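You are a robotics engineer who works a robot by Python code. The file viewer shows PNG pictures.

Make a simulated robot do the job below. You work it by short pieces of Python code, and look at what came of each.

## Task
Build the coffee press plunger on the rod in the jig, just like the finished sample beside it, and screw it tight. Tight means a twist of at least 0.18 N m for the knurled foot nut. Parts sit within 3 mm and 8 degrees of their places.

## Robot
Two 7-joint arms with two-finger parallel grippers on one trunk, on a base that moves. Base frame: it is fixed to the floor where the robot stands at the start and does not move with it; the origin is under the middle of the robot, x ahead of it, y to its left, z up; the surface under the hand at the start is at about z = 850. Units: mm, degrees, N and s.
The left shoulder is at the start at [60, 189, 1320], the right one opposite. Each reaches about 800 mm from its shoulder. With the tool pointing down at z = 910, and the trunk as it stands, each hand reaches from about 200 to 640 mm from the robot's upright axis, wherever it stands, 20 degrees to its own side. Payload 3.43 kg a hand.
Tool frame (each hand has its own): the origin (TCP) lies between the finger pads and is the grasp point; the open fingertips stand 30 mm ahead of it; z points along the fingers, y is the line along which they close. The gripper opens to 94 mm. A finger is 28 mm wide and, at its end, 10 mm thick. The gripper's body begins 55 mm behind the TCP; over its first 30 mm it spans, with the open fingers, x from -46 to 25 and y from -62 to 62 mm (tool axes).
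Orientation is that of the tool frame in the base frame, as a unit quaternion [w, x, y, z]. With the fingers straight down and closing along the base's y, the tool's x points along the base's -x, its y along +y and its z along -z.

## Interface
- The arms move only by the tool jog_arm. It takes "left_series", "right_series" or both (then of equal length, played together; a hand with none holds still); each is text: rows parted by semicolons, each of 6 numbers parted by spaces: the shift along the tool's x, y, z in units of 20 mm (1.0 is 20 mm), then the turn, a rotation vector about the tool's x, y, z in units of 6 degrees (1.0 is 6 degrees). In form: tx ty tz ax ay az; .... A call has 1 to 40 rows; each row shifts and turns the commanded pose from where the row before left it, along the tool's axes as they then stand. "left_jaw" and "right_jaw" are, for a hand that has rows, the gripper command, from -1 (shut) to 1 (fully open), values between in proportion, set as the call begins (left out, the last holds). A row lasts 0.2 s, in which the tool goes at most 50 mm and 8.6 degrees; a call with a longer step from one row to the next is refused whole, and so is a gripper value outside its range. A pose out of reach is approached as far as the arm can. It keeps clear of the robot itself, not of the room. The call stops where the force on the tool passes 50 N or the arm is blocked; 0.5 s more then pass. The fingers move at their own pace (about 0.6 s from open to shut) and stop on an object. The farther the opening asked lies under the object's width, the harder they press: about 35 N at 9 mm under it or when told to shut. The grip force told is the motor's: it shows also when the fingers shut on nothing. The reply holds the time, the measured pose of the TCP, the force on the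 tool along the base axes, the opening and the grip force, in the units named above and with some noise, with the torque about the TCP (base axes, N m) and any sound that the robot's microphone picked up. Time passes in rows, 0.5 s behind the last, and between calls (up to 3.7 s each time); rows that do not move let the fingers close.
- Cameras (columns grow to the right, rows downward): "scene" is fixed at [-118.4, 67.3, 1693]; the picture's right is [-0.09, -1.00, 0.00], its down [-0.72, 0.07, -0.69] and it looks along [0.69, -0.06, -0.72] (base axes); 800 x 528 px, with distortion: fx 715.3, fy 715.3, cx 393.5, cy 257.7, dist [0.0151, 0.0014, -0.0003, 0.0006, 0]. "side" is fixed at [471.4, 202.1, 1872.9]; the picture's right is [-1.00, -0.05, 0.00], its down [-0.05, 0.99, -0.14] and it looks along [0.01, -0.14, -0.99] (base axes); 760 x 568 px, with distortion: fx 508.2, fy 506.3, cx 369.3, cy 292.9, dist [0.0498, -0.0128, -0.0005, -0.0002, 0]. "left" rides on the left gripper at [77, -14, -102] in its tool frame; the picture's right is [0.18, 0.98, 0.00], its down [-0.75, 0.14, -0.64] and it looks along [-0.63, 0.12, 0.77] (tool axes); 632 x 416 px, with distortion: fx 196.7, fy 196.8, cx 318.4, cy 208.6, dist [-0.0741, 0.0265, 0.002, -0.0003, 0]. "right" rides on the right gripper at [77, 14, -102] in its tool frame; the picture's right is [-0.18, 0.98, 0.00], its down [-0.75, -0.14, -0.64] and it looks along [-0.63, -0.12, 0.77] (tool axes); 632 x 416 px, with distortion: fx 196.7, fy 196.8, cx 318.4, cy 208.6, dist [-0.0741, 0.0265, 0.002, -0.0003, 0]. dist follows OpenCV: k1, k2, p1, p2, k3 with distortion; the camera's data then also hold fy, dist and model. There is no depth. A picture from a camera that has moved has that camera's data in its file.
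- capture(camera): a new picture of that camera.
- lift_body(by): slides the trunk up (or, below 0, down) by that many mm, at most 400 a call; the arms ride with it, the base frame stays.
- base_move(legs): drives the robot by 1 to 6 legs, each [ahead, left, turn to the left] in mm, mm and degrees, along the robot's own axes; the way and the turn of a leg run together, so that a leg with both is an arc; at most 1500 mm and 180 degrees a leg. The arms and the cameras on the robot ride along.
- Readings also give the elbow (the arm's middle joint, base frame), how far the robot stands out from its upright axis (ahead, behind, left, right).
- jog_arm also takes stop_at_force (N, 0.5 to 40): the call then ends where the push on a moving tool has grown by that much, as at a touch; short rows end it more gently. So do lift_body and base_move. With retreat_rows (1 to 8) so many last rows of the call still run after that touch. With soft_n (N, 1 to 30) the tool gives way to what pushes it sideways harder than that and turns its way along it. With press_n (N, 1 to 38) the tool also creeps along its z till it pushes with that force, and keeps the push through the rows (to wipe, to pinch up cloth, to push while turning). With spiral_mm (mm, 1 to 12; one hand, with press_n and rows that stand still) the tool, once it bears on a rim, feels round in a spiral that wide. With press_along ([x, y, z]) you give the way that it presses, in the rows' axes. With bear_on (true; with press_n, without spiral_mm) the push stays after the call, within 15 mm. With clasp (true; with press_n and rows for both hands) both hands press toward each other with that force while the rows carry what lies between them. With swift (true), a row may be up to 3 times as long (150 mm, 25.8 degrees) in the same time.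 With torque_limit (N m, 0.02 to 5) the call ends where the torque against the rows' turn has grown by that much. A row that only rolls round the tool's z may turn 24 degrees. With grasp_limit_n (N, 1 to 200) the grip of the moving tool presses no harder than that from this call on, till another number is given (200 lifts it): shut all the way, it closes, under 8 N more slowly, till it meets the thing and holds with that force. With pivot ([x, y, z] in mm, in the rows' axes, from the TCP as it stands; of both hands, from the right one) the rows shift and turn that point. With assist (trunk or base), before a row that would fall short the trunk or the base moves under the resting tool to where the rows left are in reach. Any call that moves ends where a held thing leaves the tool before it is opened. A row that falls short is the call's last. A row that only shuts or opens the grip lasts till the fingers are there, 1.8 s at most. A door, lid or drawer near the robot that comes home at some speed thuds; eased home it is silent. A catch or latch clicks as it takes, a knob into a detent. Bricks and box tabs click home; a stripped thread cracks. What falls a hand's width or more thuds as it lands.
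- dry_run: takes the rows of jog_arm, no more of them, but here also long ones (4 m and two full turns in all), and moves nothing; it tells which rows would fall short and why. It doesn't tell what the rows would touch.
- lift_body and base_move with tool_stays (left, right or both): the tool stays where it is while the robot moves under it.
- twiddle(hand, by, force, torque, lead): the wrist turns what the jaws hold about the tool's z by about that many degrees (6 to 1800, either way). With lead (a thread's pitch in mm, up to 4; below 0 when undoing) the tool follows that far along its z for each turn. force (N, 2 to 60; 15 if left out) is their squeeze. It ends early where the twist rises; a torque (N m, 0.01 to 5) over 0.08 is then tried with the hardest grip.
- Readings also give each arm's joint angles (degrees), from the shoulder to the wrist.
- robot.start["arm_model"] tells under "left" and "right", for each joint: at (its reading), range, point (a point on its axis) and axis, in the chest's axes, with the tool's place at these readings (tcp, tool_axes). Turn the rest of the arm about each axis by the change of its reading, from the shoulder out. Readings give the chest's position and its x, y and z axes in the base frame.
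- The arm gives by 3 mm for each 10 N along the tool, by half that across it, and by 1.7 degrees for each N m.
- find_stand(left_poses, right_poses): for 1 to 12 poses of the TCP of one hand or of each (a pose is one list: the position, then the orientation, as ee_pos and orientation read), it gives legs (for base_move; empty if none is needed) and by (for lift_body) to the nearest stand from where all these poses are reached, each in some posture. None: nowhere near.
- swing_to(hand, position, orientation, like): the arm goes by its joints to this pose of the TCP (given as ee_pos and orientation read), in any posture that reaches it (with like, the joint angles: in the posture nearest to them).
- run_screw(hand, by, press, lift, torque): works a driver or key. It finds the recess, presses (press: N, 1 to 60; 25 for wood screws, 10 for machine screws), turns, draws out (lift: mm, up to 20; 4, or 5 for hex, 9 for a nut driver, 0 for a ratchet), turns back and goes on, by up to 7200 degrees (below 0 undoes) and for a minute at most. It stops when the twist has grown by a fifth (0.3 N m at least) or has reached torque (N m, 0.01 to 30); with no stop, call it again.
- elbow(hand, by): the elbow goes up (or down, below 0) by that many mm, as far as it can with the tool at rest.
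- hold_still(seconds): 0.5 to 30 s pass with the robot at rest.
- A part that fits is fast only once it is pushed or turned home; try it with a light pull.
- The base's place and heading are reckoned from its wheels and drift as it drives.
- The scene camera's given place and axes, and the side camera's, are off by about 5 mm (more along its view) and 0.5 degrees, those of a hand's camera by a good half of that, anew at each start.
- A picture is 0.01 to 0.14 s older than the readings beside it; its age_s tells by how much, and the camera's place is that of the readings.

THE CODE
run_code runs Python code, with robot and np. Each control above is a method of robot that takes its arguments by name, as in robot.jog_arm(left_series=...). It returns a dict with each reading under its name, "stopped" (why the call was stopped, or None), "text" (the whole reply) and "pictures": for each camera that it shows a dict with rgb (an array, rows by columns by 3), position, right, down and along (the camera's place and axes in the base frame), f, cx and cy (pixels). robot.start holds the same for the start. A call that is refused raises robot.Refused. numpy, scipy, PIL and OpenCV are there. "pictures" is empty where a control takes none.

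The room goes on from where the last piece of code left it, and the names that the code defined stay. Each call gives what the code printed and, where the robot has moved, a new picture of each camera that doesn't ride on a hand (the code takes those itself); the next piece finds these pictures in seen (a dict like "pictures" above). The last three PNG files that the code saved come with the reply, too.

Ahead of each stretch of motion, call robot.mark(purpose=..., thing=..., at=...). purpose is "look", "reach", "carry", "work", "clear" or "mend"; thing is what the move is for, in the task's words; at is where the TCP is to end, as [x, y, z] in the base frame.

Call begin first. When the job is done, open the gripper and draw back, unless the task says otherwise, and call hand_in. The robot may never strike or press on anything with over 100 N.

Request:
begin()

```text
The code runs in /workdir/runs/start0.
time: 0.0
left_ee_pos: [252.7, 366.6, 1135.1]
left_orientation: [0.0, -0.001, 1.0, 0.0]
left_force: [-0.3, 0.1, 0.3]
left_moment: [-0.02, 0.0, 0.0]
left_grip_width: 93.7
left_gripper_force: 0.2
left_joint angles: [42.7, 8.9, 26.2, 126.6, 0.0, 18.3, -42.7]
left_elbow: [167.2, 288.0, 1589.3]
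right_ee_pos: [312.6, -154.0, 1190.7]
right_orientation: [0.0, 0.0, 1.0, 0.0]
right_force: [-0.4, 0.2, -1.0]
right_moment: [0.0, 0.05, -0.03]
right_grip_width: 94.1
right_gripper_force: 0.0
right_joint angles: [-7.7, 2.7, 17.5, 131.1, 0.0, 28.8, 7.7]
right_elbow: [153.2, -174.0, 1616.1]
trunk travel left (down, up): [-892.0, 98.0]
robot x, y, heading: [-0.5, -0.8, -0.2]
stands out: [361.0, 230.0, 429.0, 262.0]
chest position: [1.2, 1.2, 1320.0]
chest axes: [[1.0, 0.0, -0.0007], [0.0, 1.0, -0.0006], [0.0007, 0.0006, 1.0]]
at 0 s; pictures: scene, side
```

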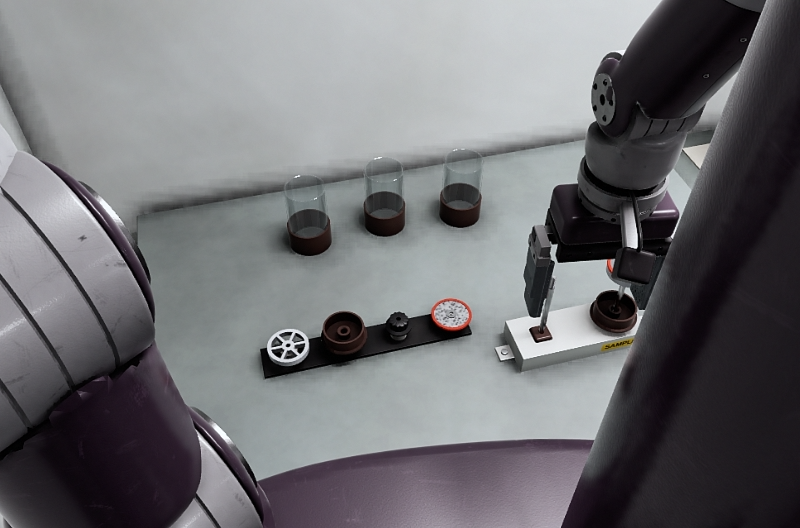

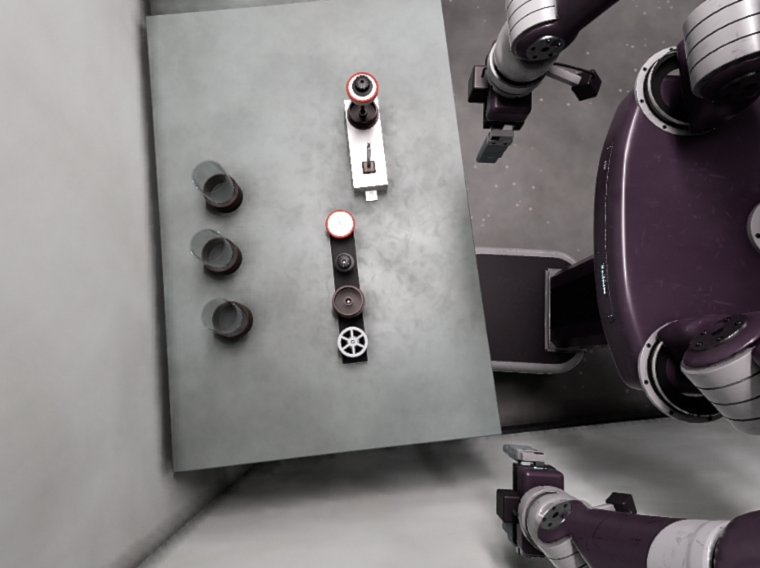

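```python
from PIL import Image
import cv2
print(robot.start.keys())
P={}
for c in ['scene','side','left','right']:
    r=robot.capture(camera=c)
    P[c]=r['pictures'][c]
    print(c,{k:v for k,v in P[c].items() if k!='rgb'})
def crop(p,box,s,name):
    im=Image.fromarray(p['rgb']).crop(box)
    im=im.resize((int(im.width*s),int(im.height*s)),Image.BICUBIC); im.save(name)
crop(P['scene'],(250,240,670,400),3.5,'a.png')
crop(P['side'],(300,50,420,380),4,'b.png')
crop(P['right'],(0,0,632,416),2,'c.png')
print(robot.start['arm_model'])
```

```text
dict_keys(['stopped', 'text', 'time', 'left_ee_pos', 'left_orientation', 'left_force', 'left_moment', 'left_grip_width', 'left_gripper_force', 'left_joint angles', 'left_elbow', 'right_ee_pos', 'right_orientation', 'right_force', 'right_moment', 'right_grip_width', 'right_gripper_force', 'right_joint angles', 'right_elbow', 'trunk travel left (down, up)', 'robot x, y, heading', 'stands out', 'chest position', 'chest axes', 'pictures', 'arm_model'])
scene {'position': array([-118.4,   67.3, 1693. ]), 'right': array([-0.0915, -0.9958,  0.    ]), 'down': array([-0.7176,  0.066 , -0.6933]), 'along': array([ 0.6904, -0.0635, -0.7206]), 'f': 715.3, 'cx': 393.5, 'cy': 257.7, 'fy': 715.3, 'dist': array([ 0.0151,  0.0014, -0.0003,  0.0006,  0.    ]), 'model': 'radial', 'age_s': 0.042}
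side {'position': array([ 471.4,  202.1, 1872.9]), 'right': array([-0.9986, -0.0532,  0.    ]), 'down': array([-0.0527,  0.9885, -0.1415]), 'along': array([ 0.0075, -0.1413, -0.9899]), 'f': 508.2, 'cx': 369.3, 'cy': 292.9, 'fy': 506.3, 'dist': array([ 0.0498, -0.0128, -0.0005, -0.0002,  0.    ]), 'model': 'radial', 'age_s': 0.023}
left {'position': array([ 176.5,  352.1, 1238. ]), 'right': array([-1.829e-01,  9.831e-01,  9.000e-04]), 'down': array([0.7532, 0.1396, 0.6427]), 'along': array([ 0.6317,  0.1182, -0.7661]), 'f': 196.7, 'cx': 318.4, 'cy': 208.6, 'fy': 196.8, 'dist': array([-0.0741,  0.0265,  0.002 , -0.0003,  0.    ]), 'model': 'radial', 'age_s': 0.047}
right {'position': array([ 236.1, -138. , 1290.4]), 'right': array([ 0.1847,  0.9828, -0.0028]), 'down': array([ 0.7534, -0.1397,  0.6425]), 'along': array([ 0.6311, -0.1208, -0.7662]), 'f': 196.7, 'cx': 318.4, 'cy': 208.6, 'fy': 196.8, 'dist': array([-0.0741,  0.0265,  0.002 , -0.0003,  0.    ]), 'model': 'radial', 'age_s': 0.019}
{'left': {'at': [42.73, 8.87, 26.17, 126.62, -0.01, 18.33, -42.73], 'range': [[-129.0, 129.0], [-18.0, 155.0], [-26.0, 95.0], [2.0, 147.0], [-164.0, 164.0], [-115.0, 55.0], [-172.0, 172.0]], 'point': [[59.1, 188.1, -99.4], [59.1, 188.0, 0.6], [76.9, 204.6, 157.4], [164.6, 285.6, 267.6], [208.9, 326.5, 196.4], [251.5, 365.8, 21.9], [251.6, 365.9, -48.1]], 'axis': [[-0.0007, -0.0006, 1.0], [-0.6786, 0.7345, 0.0], [-0.6786, 0.7345, 0.0], [-0.6786, 0.7345, 0.0], [-0.2318, -0.2141, 0.9489], [-0.6785, 0.7346, 0.0], [-0.0007, -0.0007, 1.0]], 'slides': [False, False, False, False, False, False, False], 'tcp': [251.7, 366.0, -183.1], 'tool_axes': [[-1.0, 0.0, -0.0007], [0.0, 1.0, 0.0007], [0.0007, 0.0007, -1.0]]}, 'right': {'at': [-7.7, 2.66, 17.48, 131.05, 0.0, 28.81, 7.7], 'range': [[-129.0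, 129.0], [-18.0, 155.0], [-26.0, 95.0], [2.0, 147.0], [-164.0, 164.0], [-115.0, 55.0], [-172.0, 172.0]], 'point': [[59.1, -189.6, -99.7], [59.1, -189.6, 0.3], [66.2, -188.7, 158.9], [152.6, -177.1, 296.1], [224.1, -167.4, 237.0], [312.0, -155.5, 75.9], [312.1, -155.4, 5.9]], 'axis': [[0.0007, 0.0006, -1.0], [-0.134, 0.991, 0.0005], [-0.134, 0.991, 0.0005], [-0.134, 0.991, 0.0005], [0.4782, 0.0651, -0.8758], [-0.134, 0.991, 0.0005], [0.0007, 0.0006, -1.0]], 'slides': [False, False, False, False, False, False, False], 'tcp': [312.2, -155.3, -129.1], 'tool_axes': [[-1.0, -0.0001, -0.0007], [-0.0001, 1.0, 0.0006], [0.0007, 0.0006, -1.0]]}}
at 0 s; pictures: a.png, b.png, c.png
```

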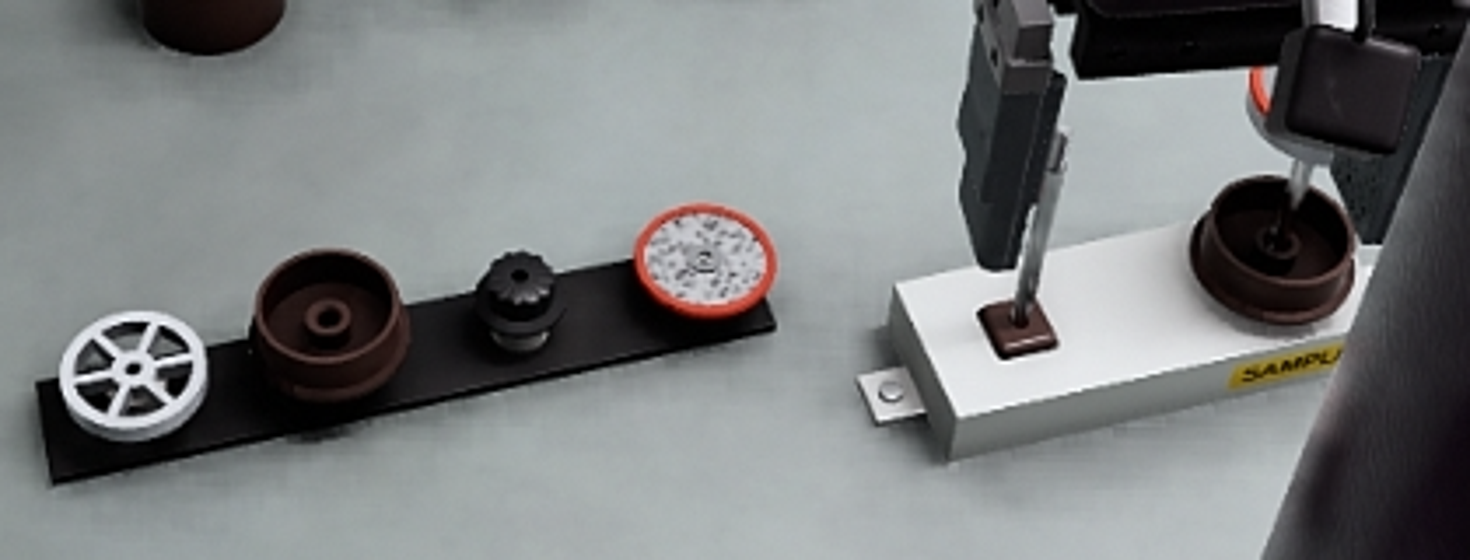

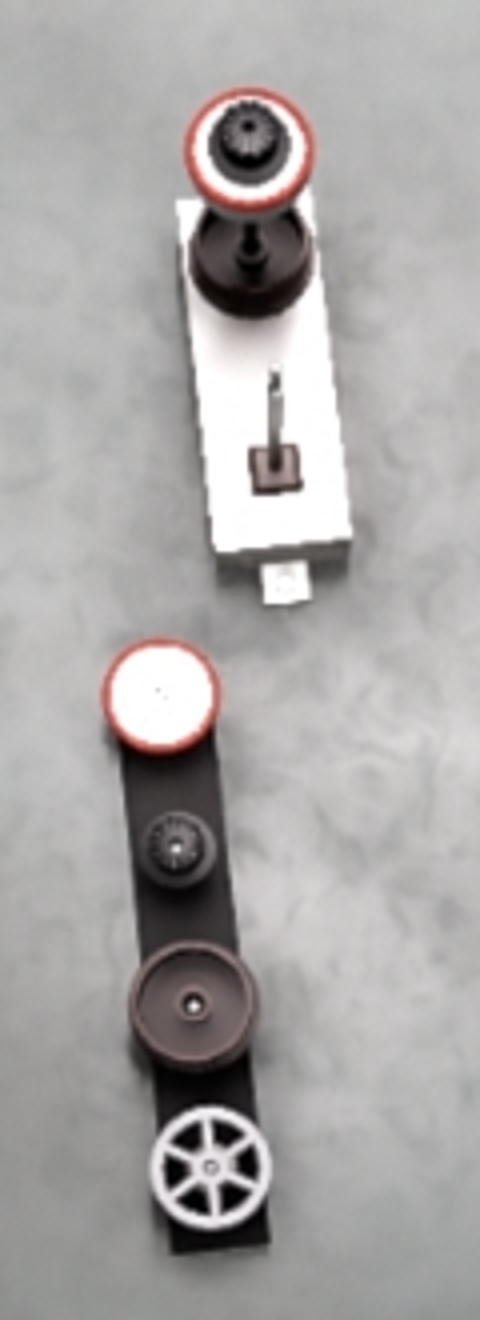

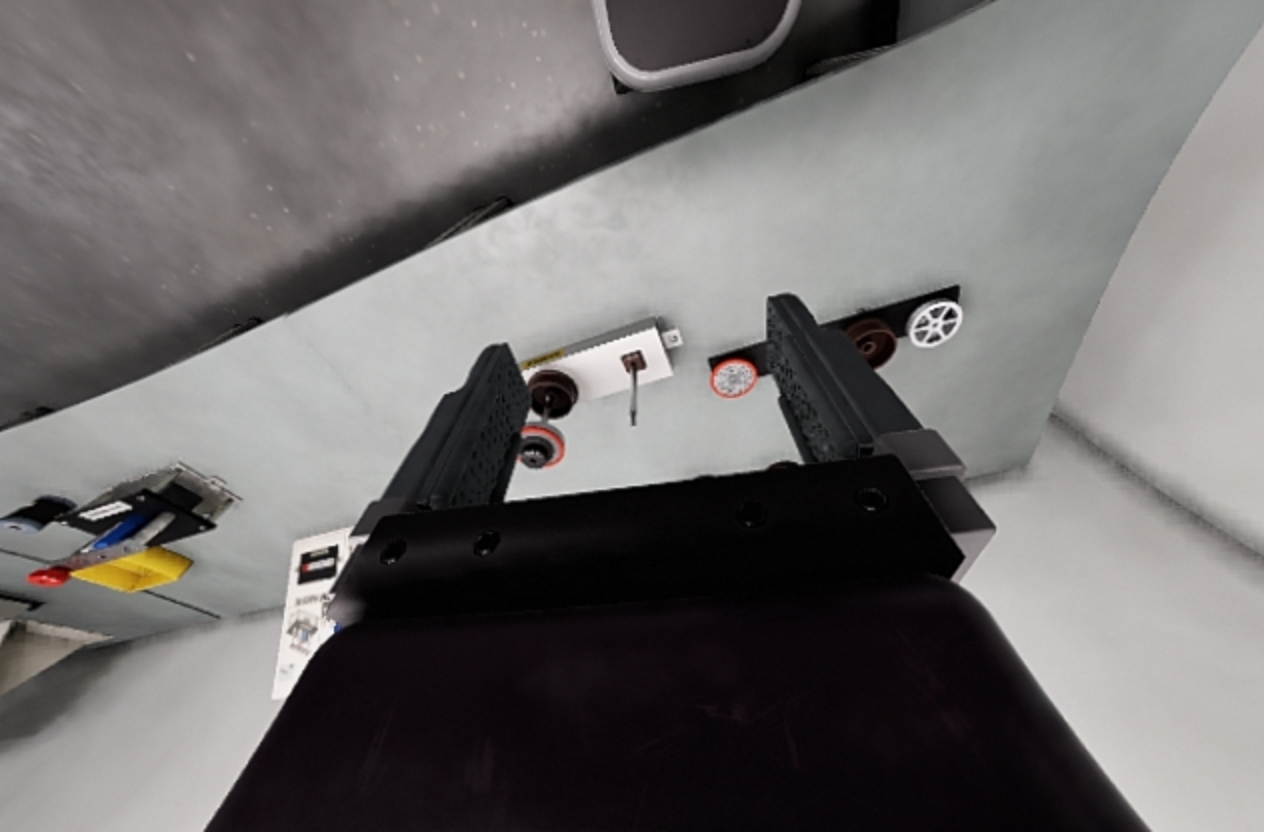

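```python
def Kof(p): return np.array([[p['f'],0,p['cx']],[0,p.get('fy',p['f']),p['cy']],[0,0,1.]])
def Rof(p):
    R=np.array([p['right'],p['down'],p['along']],float)
    u,s,vt=np.linalg.svd(R); return u@vt
def ray(p,uv):
    n=cv2.undistortPointsIter(np.array([[uv]],float),Kof(p),np.array(p['dist'],float),None,None,(3,50,1e-9))[0,0]
    d=Rof(p).T@np.array([n[0],n[1],1]); return np.array(p['position'],float),d/np.linalg.norm(d)
def onz(p,uv,z):
    o,d=ray(p,uv); return o+d*(z-o[2])/d[2]
def proj(p,X):
    X=np.atleast_2d(np.array(X,float)); Xc=(X-np.array(p['position']))@Rof(p).T
    return cv2.projectPoints(Xc,np.zeros(3),np.zeros(3),Kof(p),np.array(p['dist'],float))[0][:,0]
def tri(obs):
    A=np.zeros((3,3));b=np.zeros(3);rs=[]
    for p,uv in obs:
        o,d=ray(p,uv);M=np.eye(3)-np.outer(d,d);A+=M;b+=M@o;rs.append((o,M))
    X=np.linalg.solve(A,b); return X,[round(float(np.linalg.norm(M@(X-o))),1) for o,M in rs]
def avg(c,n=8):
    ps=[robot.capture(camera=c)['pictures'][c] for _ in range(n)]
    p=dict(ps[-1]); p['rgb']=np.mean([q['rgb'].astype(float) for q in ps],0).round().astype(np.uint8)
    for k in ['position','right','down','along']: p[k]=np.mean([q[k] for q in ps],0)
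    return p
def zoom(p,box,s,name=None,gamma=1.0,step=10):
    a=p['rgb'][box[1]:box[3],box[0]:box[2]].astype(float)
    a=(255*(a/255)**gamma).astype(np.uint8)
    a=cv2.resize(a,None,fx=s,fy=s,interpolation=cv2.INTER_CUBIC)
    for u in range((box[0]//step+1)*step,box[2],step):
        x=int((u-box[0]+.5)*s); cv2.line(a,(x,0),(x,8),(0,255,255),1); cv2.putText(a,str(u),(x-12,20),0,.4,(0,120,255),1)
    for v in range((box[1]//step+1)*step,box[3],step):
        y=int((v-box[1]+.5)*s); cv2.line(a,(0,y),(8,y),(0,255,255),1); cv2.putText(a,str(v),(10,y+4),0,.4,(0,120,255),1)
    if name: Image.fromarray(a).save(name)
    return a
A0={c:avg(c) for c in ['scene','side','right','left']}
zoom(A0['scene'],(490,240,660,380),7,'a.png',.7)
zoom(A0['scene'],(255,285,485,385),6,'b.png',.6)
zoom(A0['right'],(250,150,390,245),9,'c.png',.7)
print(robot.capture(camera='side')['text'])
```

```text
taken
at 0 s; pictures: a.png, b.png, c.png
```

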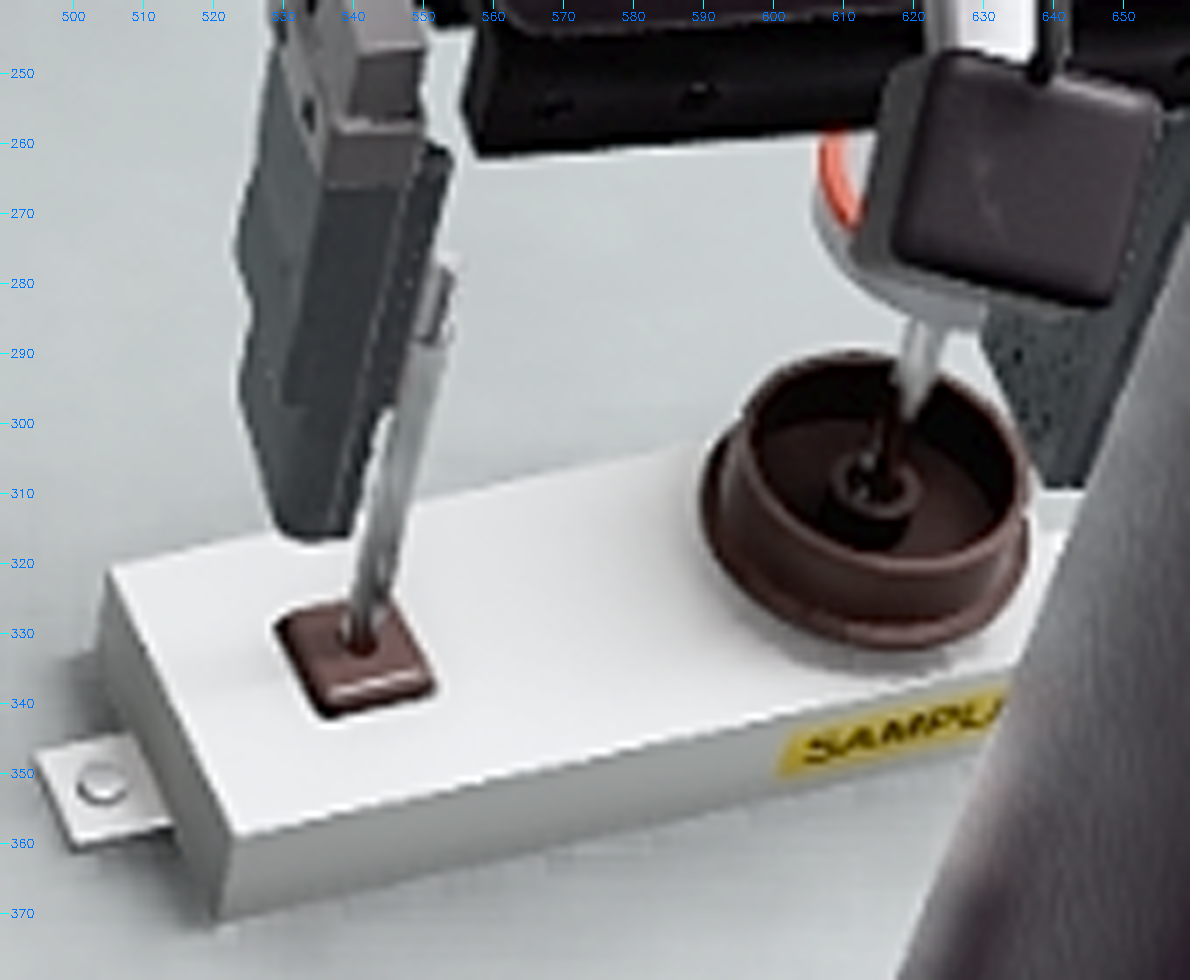

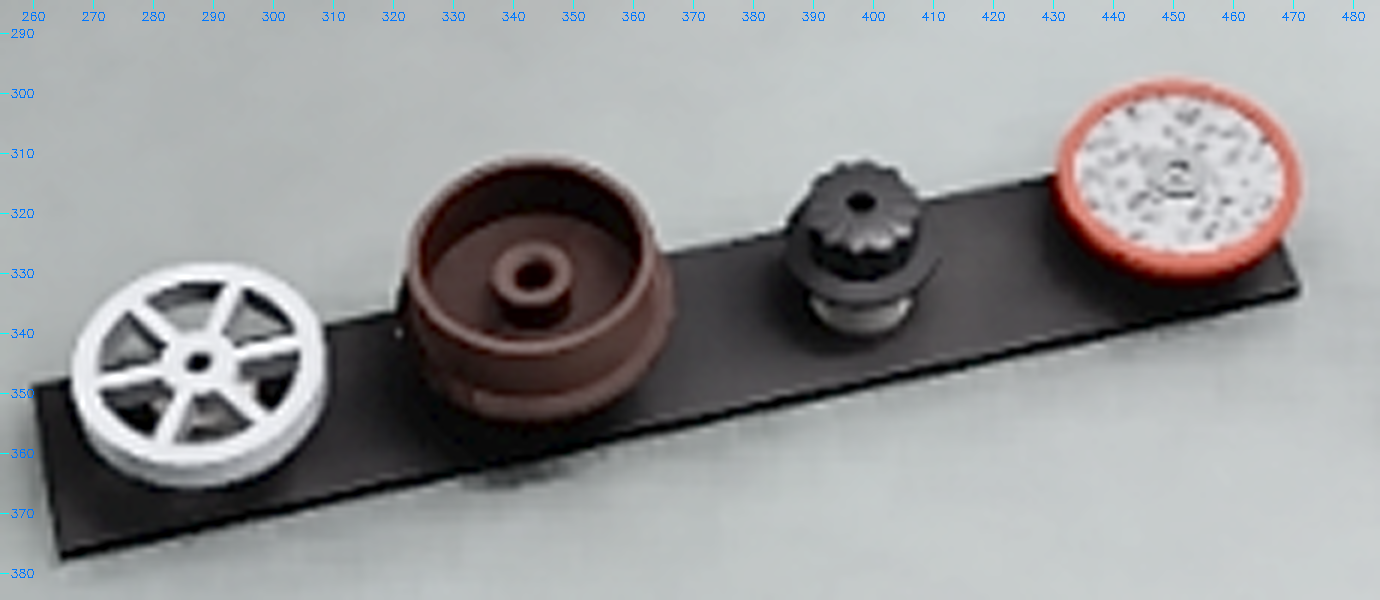

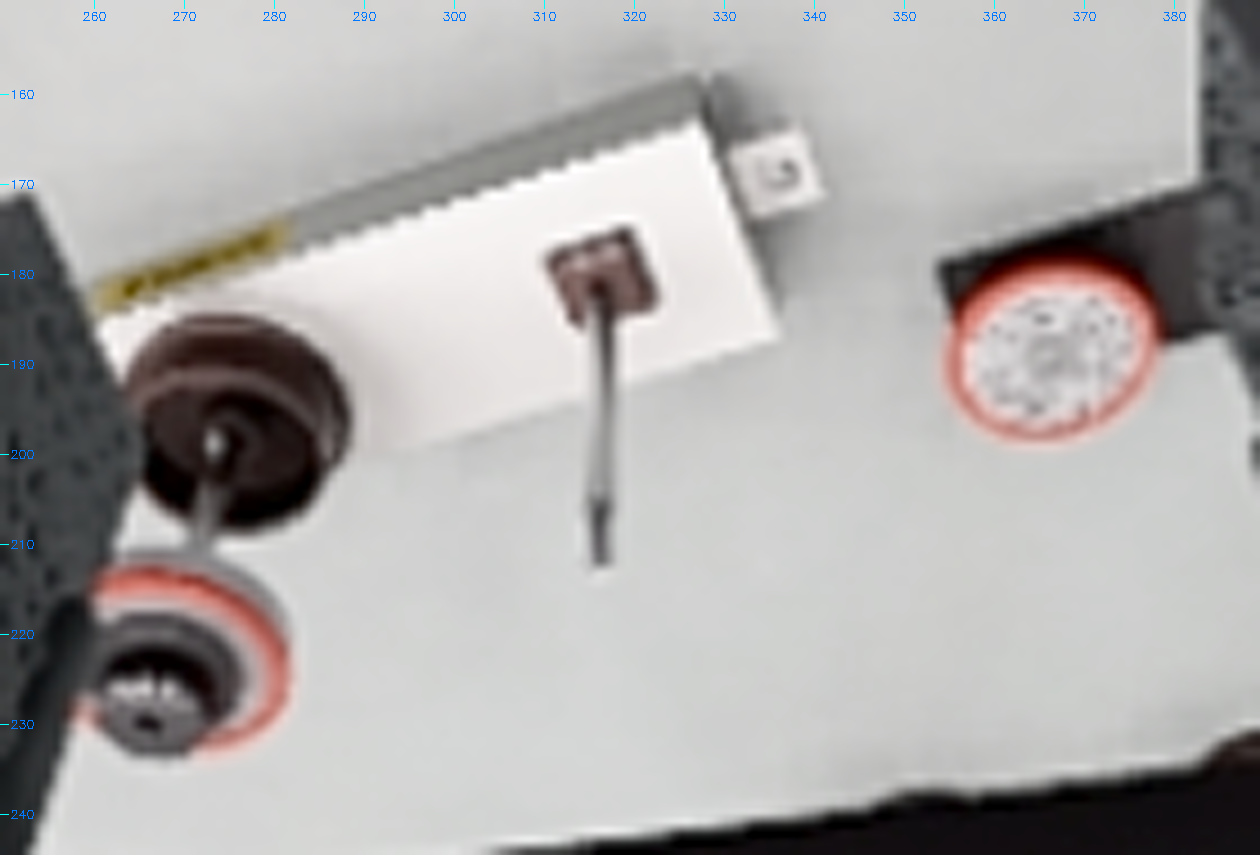

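```python
zoom(A0['side'],(325,60,405,210),8,'a.png',.9)
zoom(A0['side'],(310,200,390,370),7,'b.png',.8)
zoom(A0['left'],(0,0,632,416),2,'c.png',.8,50)
```

```text
at 0 s; pictures: a.png, b.png, c.png
```

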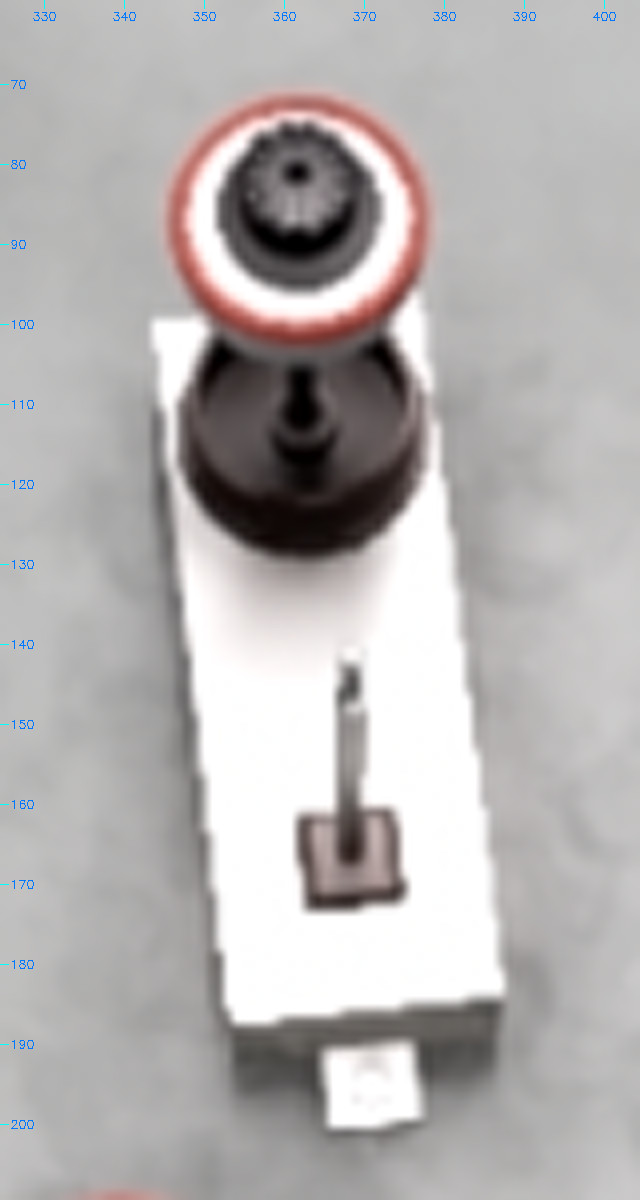

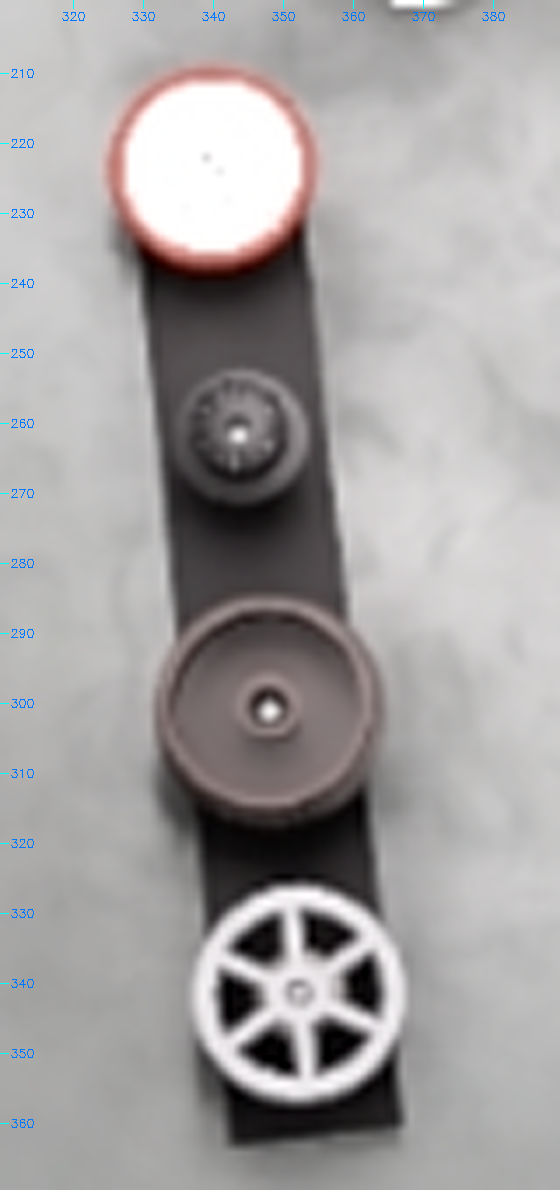

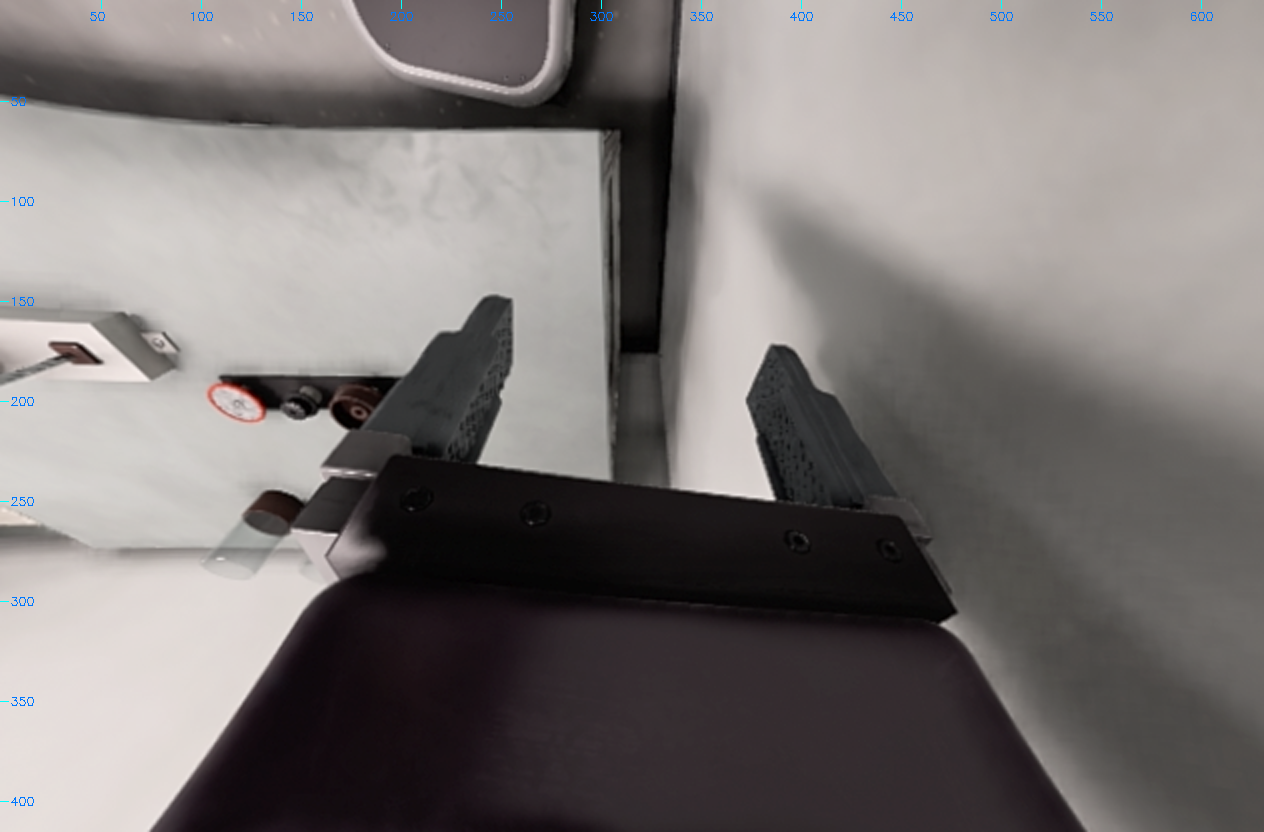

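```python
O={'tip':{'scene':(552.4,277.4),'side':(368.3,141.6),'right':(316.2,212.1)},
'shoulder':{'scene':(550.6,288),'side':(368.3,147.6),'right':(316.2,205.3)},
'base':{'scene':(540.9,331.6),'side':(368.4,166.4),'right':(316.2,181.2)},
'jig_far':{'scene':(504.8,320.6),'side':(353,187.5),'right':(336.1,186.9)},
'jig_near':{'scene':(522.8,359.2),'side':(387.5,184),'right':(327.2,162.9)},
'bolt':{'scene':(504.1,351.1),'side':(371,195.1),'right':(336.3,168.9)},
'mesh':{'scene':(451,314),'side':(339.9,223.1),'right':(366.4,188.7)},
'nut':{'scene':(397.8,318.2),'side':(343.5,260.7)},
'lid':{'scene':(343.3,330.2),'side':(347.8,300.4)},
'spoke':{'scene':(287.7,344.7),'side':(352.2,341.2)},
'rack_far':{'scene':(260.3,348.7),'side':(342.2,363.2)},
'rack_near':{'scene':(264.8,376.7),'side':(367.1,360.4)},
'snut':{'side':(361.6,81),'right':(266,229.7)},
}
for k,o in O.items():
    X,e=tri([(A0[c],uv) for c,uv in o.items()])
    X2=tri([(A0[c],uv) for c,uv in o.items() if c!='right'])[0] if 'scene' in o else X
    print(k,X.round(1),e,X2.round(1))
```

```text
tip [ 492.9 -196.7  995.1] [2.8, 4.3, 7.0] [ 494.6 -199.7  996.2]
shoulder [ 492.9 -196.7  973.3] [3.9, 2.9, 6.7] [ 494.7 -199.6  974.2]
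base [ 492.2 -197.6  880.3] [3.5, 3.7, 7.0] [ 494.7 -201.   880. ]
jig_far [ 520.7 -152.   876.1] [2.8, 4.6, 7.2] [ 523.7 -155.7  874.7]
jig_near [ 450.7 -163.4  876.2] [2.7, 4.6, 7.1] [ 453.8 -167.1  874.2]
bolt [ 482.8 -145.5  853.9] [3.1, 5.2, 8.0] [ 486.5 -149.8  851.1]
mesh [542.1 -76.3 874.2] [2.6, 5.4, 7.8] [546.  -80.1 871.3]
nut [5.331e+02 4.000e-01 8.864e+02] [0.8, 0.8] [5.331e+02 4.000e-01 8.864e+02]
lid [519.9  79.4 884.5] [1.3, 1.3] [519.9  79.4 884.5]
spoke [506.8 158.8 877.4] [1.6, 1.6] [506.8 158.8 877.4]
rack_far [525.3 202.  848.5] [1.3, 1.3] [525.3 202.  848.5]
rack_near [476.  193.9 847.8] [1.4, 1.4] [476.  193.9 847.8]
snut [ 512.7 -308.1 1002. ] [4.1, 4.1] [ 512.7 -308.1 1002. ]
at 0 s; pictures: none, as the robot has not moved
```

```python
from scipy.spatial.transform import Rotation as Rot, Slerp
def q2R(q): return Rot.from_quat([q[1],q[2],q[3],q[0]]).as_matrix()
def R2q(R):
    q=Rot.from_matrix(R).as_quat(); return [q[3],q[0],q[1],q[2]]
r=robot.capture(camera='right'); print(r.keys())
p0=np.array(robot.start['right_ee_pos']);R0=q2R(robot.start['right_orientation'])
print(R0.T@(A0['right']['position']-p0), (Rof(A0['right'])@R0).round(4))
ps=[robot.capture(camera='right')['pictures']['right'] for _ in range(6)]
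for p in ps: print(p['position'],p['along'])
def rect(p,org,ex,ey,xr,yr,s=8,gamma=.5):
    xs=np.arange(xr[0],xr[1],1/s);ys=np.arange(yr[0],yr[1],1/s)
    XX,YY=np.meshgrid(xs,ys);W=np.array(org)+XX[...,None]*np.array(ex)+YY[...,None]*np.array(ey)
    uv=proj(p,W.reshape(-1,3)).reshape(len(ys),len(xs),2).astype(np.float32)
    a=cv2.remap(p['rgb'],uv[...,0],uv[...,1],cv2.INTER_CUBIC)
    a=(255*(a/255.)**gamma).astype(np.uint8)
    for x in range(int(np.ceil(xr[0]/10))*10,xr[1],10):
        for y in range(int(np.ceil(yr[0]/10))*10,yr[1],10):
            cv2.circle(a,(int((x-xr[0])*s),int((y-yr[0])*s)),4 if x==0 and y==0 else 2,(255,255,0),-1)
    return a
a=[rect(A0['right'],p0+R0[:,1]*y,R0[:,0],R0[:,2],(-35,35),(-50,45)) for y in (-47,47)]
Image.fromarray(np.hstack(a)).save('a.png')
zoom(A0['side'],(460,50,620,180),6,'b.png',.7)
zoom(A0['right'],(80,0,500,200),3,'c.png',.5,50)
print(tri([(A0['scene'],(615,305)),(A0['side'],(362,109.5))]))
```

```text
dict_keys(['stopped', 'text', 'taken', 'pictures'])
[ 76.5  16.  -99.7] [[-0.1847  0.9828  0.0028]
 [-0.7534 -0.1397 -0.6425]
 [-0.6311 -0.1208  0.7662]]
[ 236.1 -138.  1290.4] [ 0.6311 -0.1208 -0.7662]
[ 236.1 -138.  1290.4] [ 0.6311 -0.1208 -0.7662]
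[ 236.1 -138.  1290.4] [ 0.6311 -0.1208 -0.7662]
[ 236.1 -138.  1290.4] [ 0.6311 -0.1208 -0.7662]
[ 236.1 -138.  1290.4] [ 0.6311 -0.1208 -0.7662]
[ 236.1 -138.  1290.4] [ 0.6311 -0.1208 -0.7662]
(array([ 513.35186883, -309.50381679,  905.24732662]), [0.2, 0.2])
at 0 s; pictures: a.png, b.png, c.png
```

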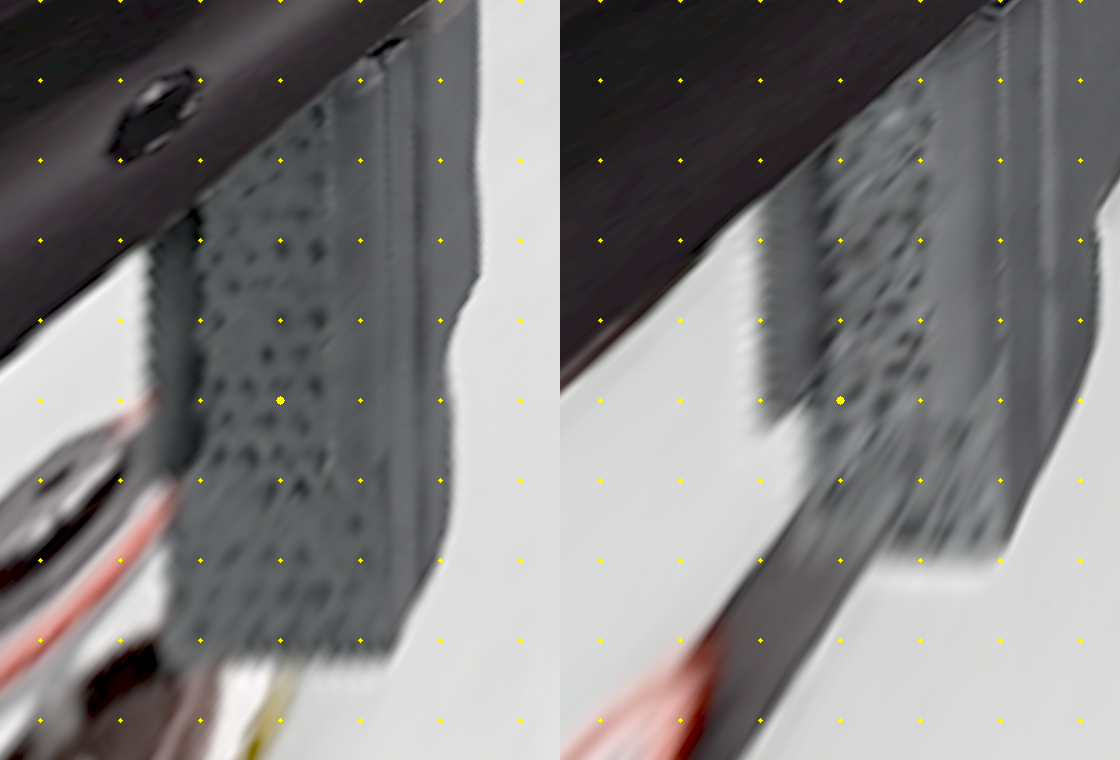

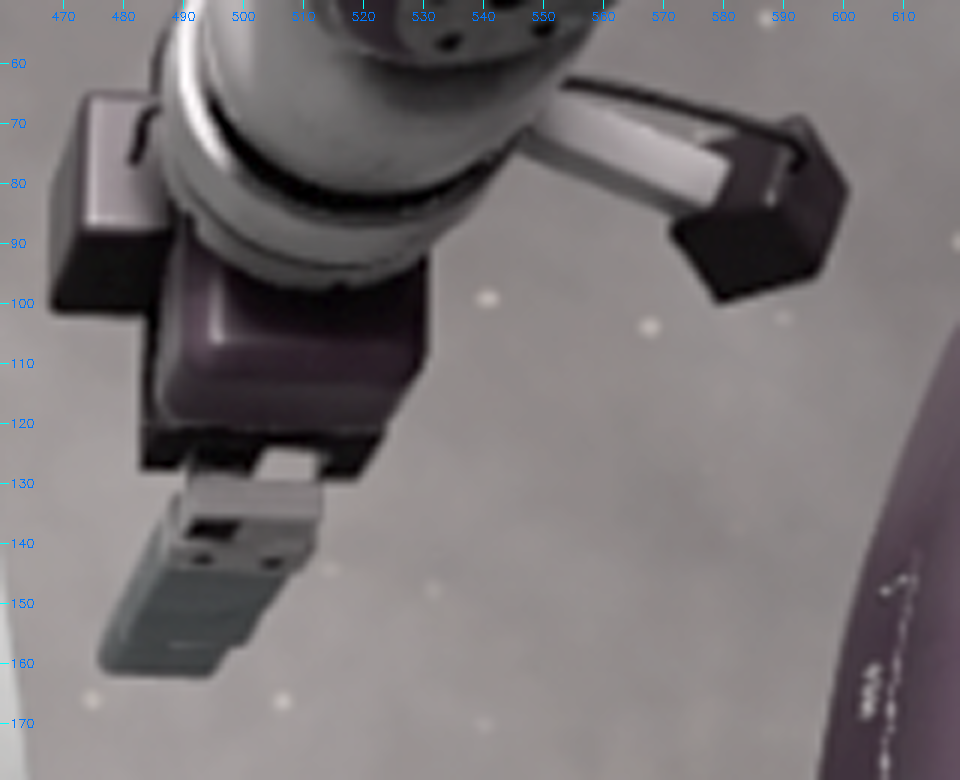

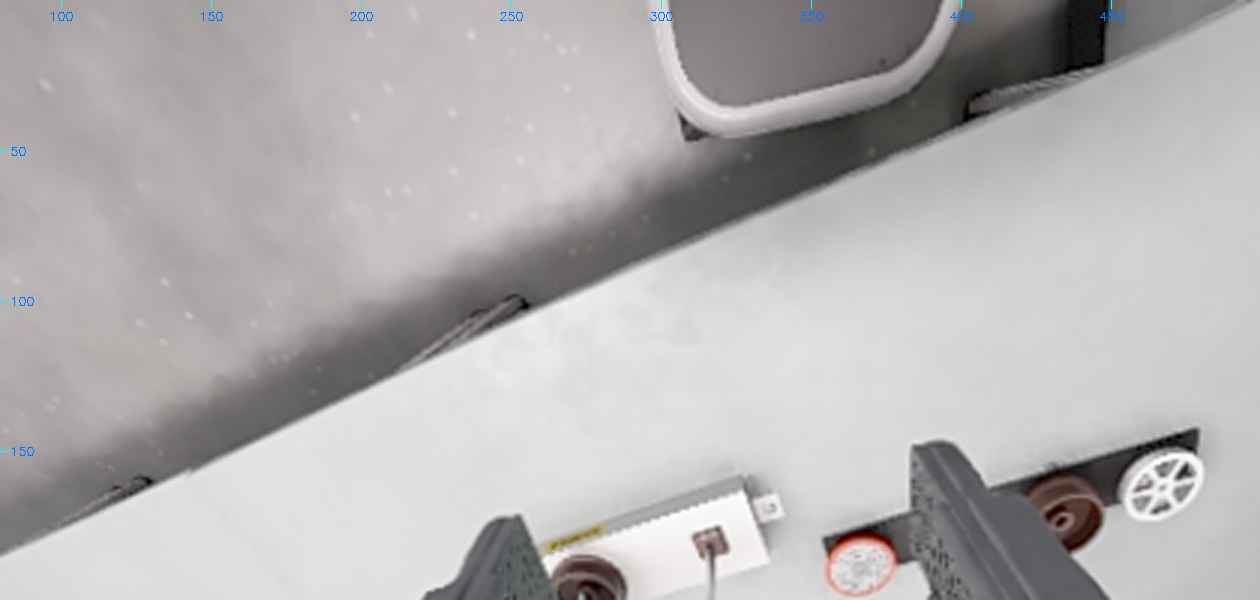

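```python
def Rpose(phi,th):
    t=np.radians(th)
    R=np.array([[-np.cos(t),0,-np.sin(t)],[0,1,0],[np.sin(t),0,-np.cos(t)]]).T
    return Rot.from_euler('z',phi,degrees=True).as_matrix()@R
def poly(pts,rad):
    pts=[np.array(p,float) for p in pts]; out=[pts[0]]
    for i in range(1,len(pts)-1):
        a,b,c=pts[i-1:i+2]; la=np.linalg.norm(b-a); lc=np.linalg.norm(c-b)
        rr=rad[i-1] if hasattr(rad,'__len__') else rad
        ra=min(rr,la*(.5 if i>1 else .95)); rc=min(rr,lc*(.5 if i<len(pts)-2 else .95))
        s=b+(a-b)/la*ra; e=b+(c-b)/lc*rc
        for t in np.linspace(0,1,15): out.append((1-t)**2*s+2*t*(1-t)*b+t*t*e)
    out.append(pts[-1]); return np.array(out)
def plan(p,R,wps,R1,step=28,astep=7.5,rad=30,rspan=(0,1),nmin=2):
    L=poly([p]+list(wps),rad); s=np.r_[0,np.cumsum(np.linalg.norm(np.diff(L,axis=0),axis=1))]
    rv=Rot.from_matrix(R.T@R1).as_rotvec()
    for n in range(nmin,41):
        t=np.linspace(0,1,n+1); u=.5*(3*t**2-2*t**3)+.5*(.5-.5*np.cos(np.pi*t))
        ps=np.array([np.interp(u*s[-1],s,L[:,k]) for k in range(3)]).T
        w=np.clip((u-rspan[0])/(rspan[1]-rspan[0]),0,1)
        if np.max(np.diff(u))*s[-1]<=step and np.max(np.diff(w))*np.degrees(np.linalg.norm(rv))<=astep: break
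    Rs=[R@Rot.from_rotvec(rv*x).as_matrix() for x in w]
    rows=[]
    for i in range(n):
        d=Rs[i].T@(ps[i+1]-ps[i])/20; a=np.degrees(Rot.from_matrix(Rs[i].T@Rs[i+1]).as_rotvec())/6
        rows.append(' '.join('%.4f'%x for x in np.r_[d,a]))
    return rows
ZERO='0 0 0 0 0 0'
S={'p':p0.copy(),'R':R0.copy(),'r':robot.start}
def show(r):
    S['r']=r; R=q2R(r['right_orientation'])
    print('stopped',r['stopped'],'t',r['time'],'pos',r['right_ee_pos'],'cmd',S['p'].round(1),'rot err',np.degrees(Rot.from_matrix(R@S['R'].T).as_rotvec()).round(2))
    print(' F',r['right_force'],'M',r['right_moment'],'w',r['right_grip_width'],'gf',r['right_gripper_force'],'J',r['right_joint angles'],'chest',r['chest position'])
def go(wps,R1=None,jaw=None,hold=0,opts={},**kw):
    R1=S['R'] if R1 is None else R1
    rows=plan(S['p'],S['R'],wps,R1,**kw)+[ZERO]*hold
    a=dict(right_series='; '.join(rows),**opts)
    if jaw is not None: a['right_jaw']=float(np.clip(jaw/47-1,-1,1))
    r=robot.jog_arm(**a)
    S['p']=np.array(wps[-1],float);S['R']=R1
    show(r)
    if r['stopped']: print(r['text']); S['p']=np.array(r['right_ee_pos'])
    return r
def dry(wps,R1,**kw):
    print(robot.dry_run(right_series='; '.join(plan(S['p'],S['R'],wps,R1,**kw)))['text'])
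Rl=Rpose(30,38)
lid_top=np.array([518,81,887.])
g_lid=lid_top-[0,0,12]-Rl@np.array([10,0,30])
pre=g_lid+[0,0,32]-Rl[:,2]*15
print(g_lid,pre)
dry([pre+[-10,-6,50],pre],Rl)
for nm,pt,R in [('lidseat',[480,-198,920],Rpose(15,38)),('spoke0',[505,161,898],Rpose(35,0)),('spoke10',[502,158,898],Rpose(38,10)),('spoke15',[502,158,898],Rpose(38,15)),('mesh',[544,-78,895],Rpose(15,0)),('nut',[531,2,902],Rpose(20,0)),('rodtop',[493,-197,1050],Rpose(10,0))]:
    print(nm); dry([pt],R)
```

```text
[508.82901898  75.70513164 904.79693736] [500.83134181  71.08767057 948.61709867]
every row is in reach
lidseat
every row is in reach
spoke0
right hand would fall short: row 24, 25 (row 24: joint 6 at its end (1 is at the shoulder); short by 10.0 mm and 1.0 degrees; no clear posture reaches the last pose from here; it does with the base 100.0 mm ahead and 0.0 to the left; it does with the tool turned by [30.0, -5.0, 0.0] degrees about the base axes; with assist the robot looks for a place from which the rows are in reach)
spoke10
every row is in reach
spoke15
every row is in reach
mesh
every row is in reach
nut
every row is in reach
rodtop
every row is in reach
at 0 s; pictures: scene, side
```

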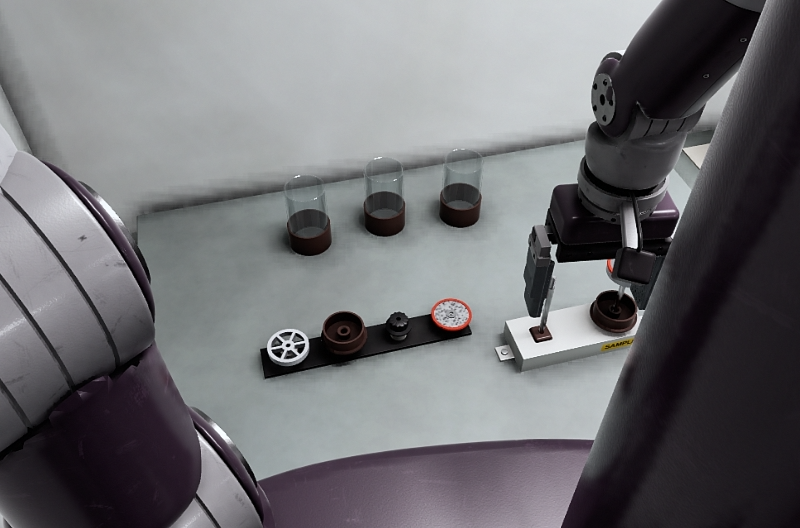

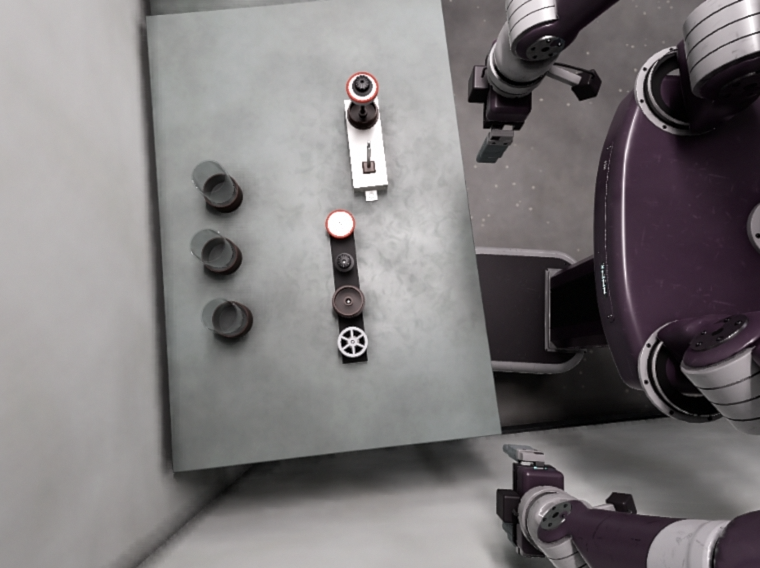

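```python
V=[dict(r=robot.start,p=p0.copy(),R=R0.copy(),**A0)]
def snap(n=6):
    d=dict(r=S['r'],p=S['p'].copy(),R=S['R'].copy())
    for c in ['right','scene','side']: d[c]=avg(c,n)
    V.append(d); print('view',len(V)-1, 'cam in cmd tool',(d['R'].T@(d['right']['position']-d['p'])).round(1)); return d
pre1=g_lid+[-14,-9,62]
robot.mark(purpose='reach',thing='lid',at=g_lid.tolist())
r=go([pre1+[-28,-22,55],pre1],Rl,jaw=78,step=36,rad=50)
print(r['text'])
v=snap()
zoom(v['right'],(0,0,632,416),2,'a.png',.7,50)
zoom(v['scene'],(490,220,690,380),6,'b.png',.7)
```

```text
stopped None t 4.5 pos [495.0, 65.0, 966.1] cmd [494.8  66.7 966.8] rot err [-0.23  0.02 -0.17]
 F [0.3, 0.1, -0.1] M [0.01, -0.02, 0.02] w 77.9 gf 0.1 J [-30.4, 57.4, 27.2, 85.3, 1.0, -27.9, -0.5] chest [0.5, 2.4, 1322.4]
time: 4.5
left_ee_pos: [254.7, 368.3, 1135.8]
left_orientation: [-0.001, -0.001, 1.0, -0.001]
left_force: [-0.5, -0.3, -0.5]
left_moment: [0.02, 0.0, -0.03]
left_grip_width: 93.7
left_gripper_force: 0.1
left_joint angles: [42.8, 7.4, 29.3, 124.8, 0.0, 18.5, -42.8]
left_elbow: [163.6, 285.9, 1586.0]
right_ee_pos: [495.0, 65.0, 966.1]
right_orientation: [0.314, -0.244, 0.914, 0.082]
right_force: [0.3, 0.1, -0.1]
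right_moment: [0.01, -0.02, 0.02]
right_grip_width: 77.9
right_gripper_force: 0.1
right_joint angles: [-30.4, 57.4, 27.2, 85.3, 1.0, -27.9, -0.5]
right_elbow: [314.8, -37.1, 1389.1]
right joints allow a turn about the tool's z of: [170.0, -170.0]
trunk travel left (down, up): [-892.0, 98.0]
robot x, y, heading: [-0.5, -0.8, -0.2]
stands out: [545.0, 230.0, 430.0, 277.0]
chest position: [0.5, 2.4, 1322.4]
chest axes: [[1.0, 0.0, -0.0013], [0.0, 1.0, -0.0012], [0.0013, 0.0012, 1.0]]
view 1 cam in cmd tool [  78.6   14.  -101.6]
at 5 s; pictures: scene, side, a.png, b.png
```

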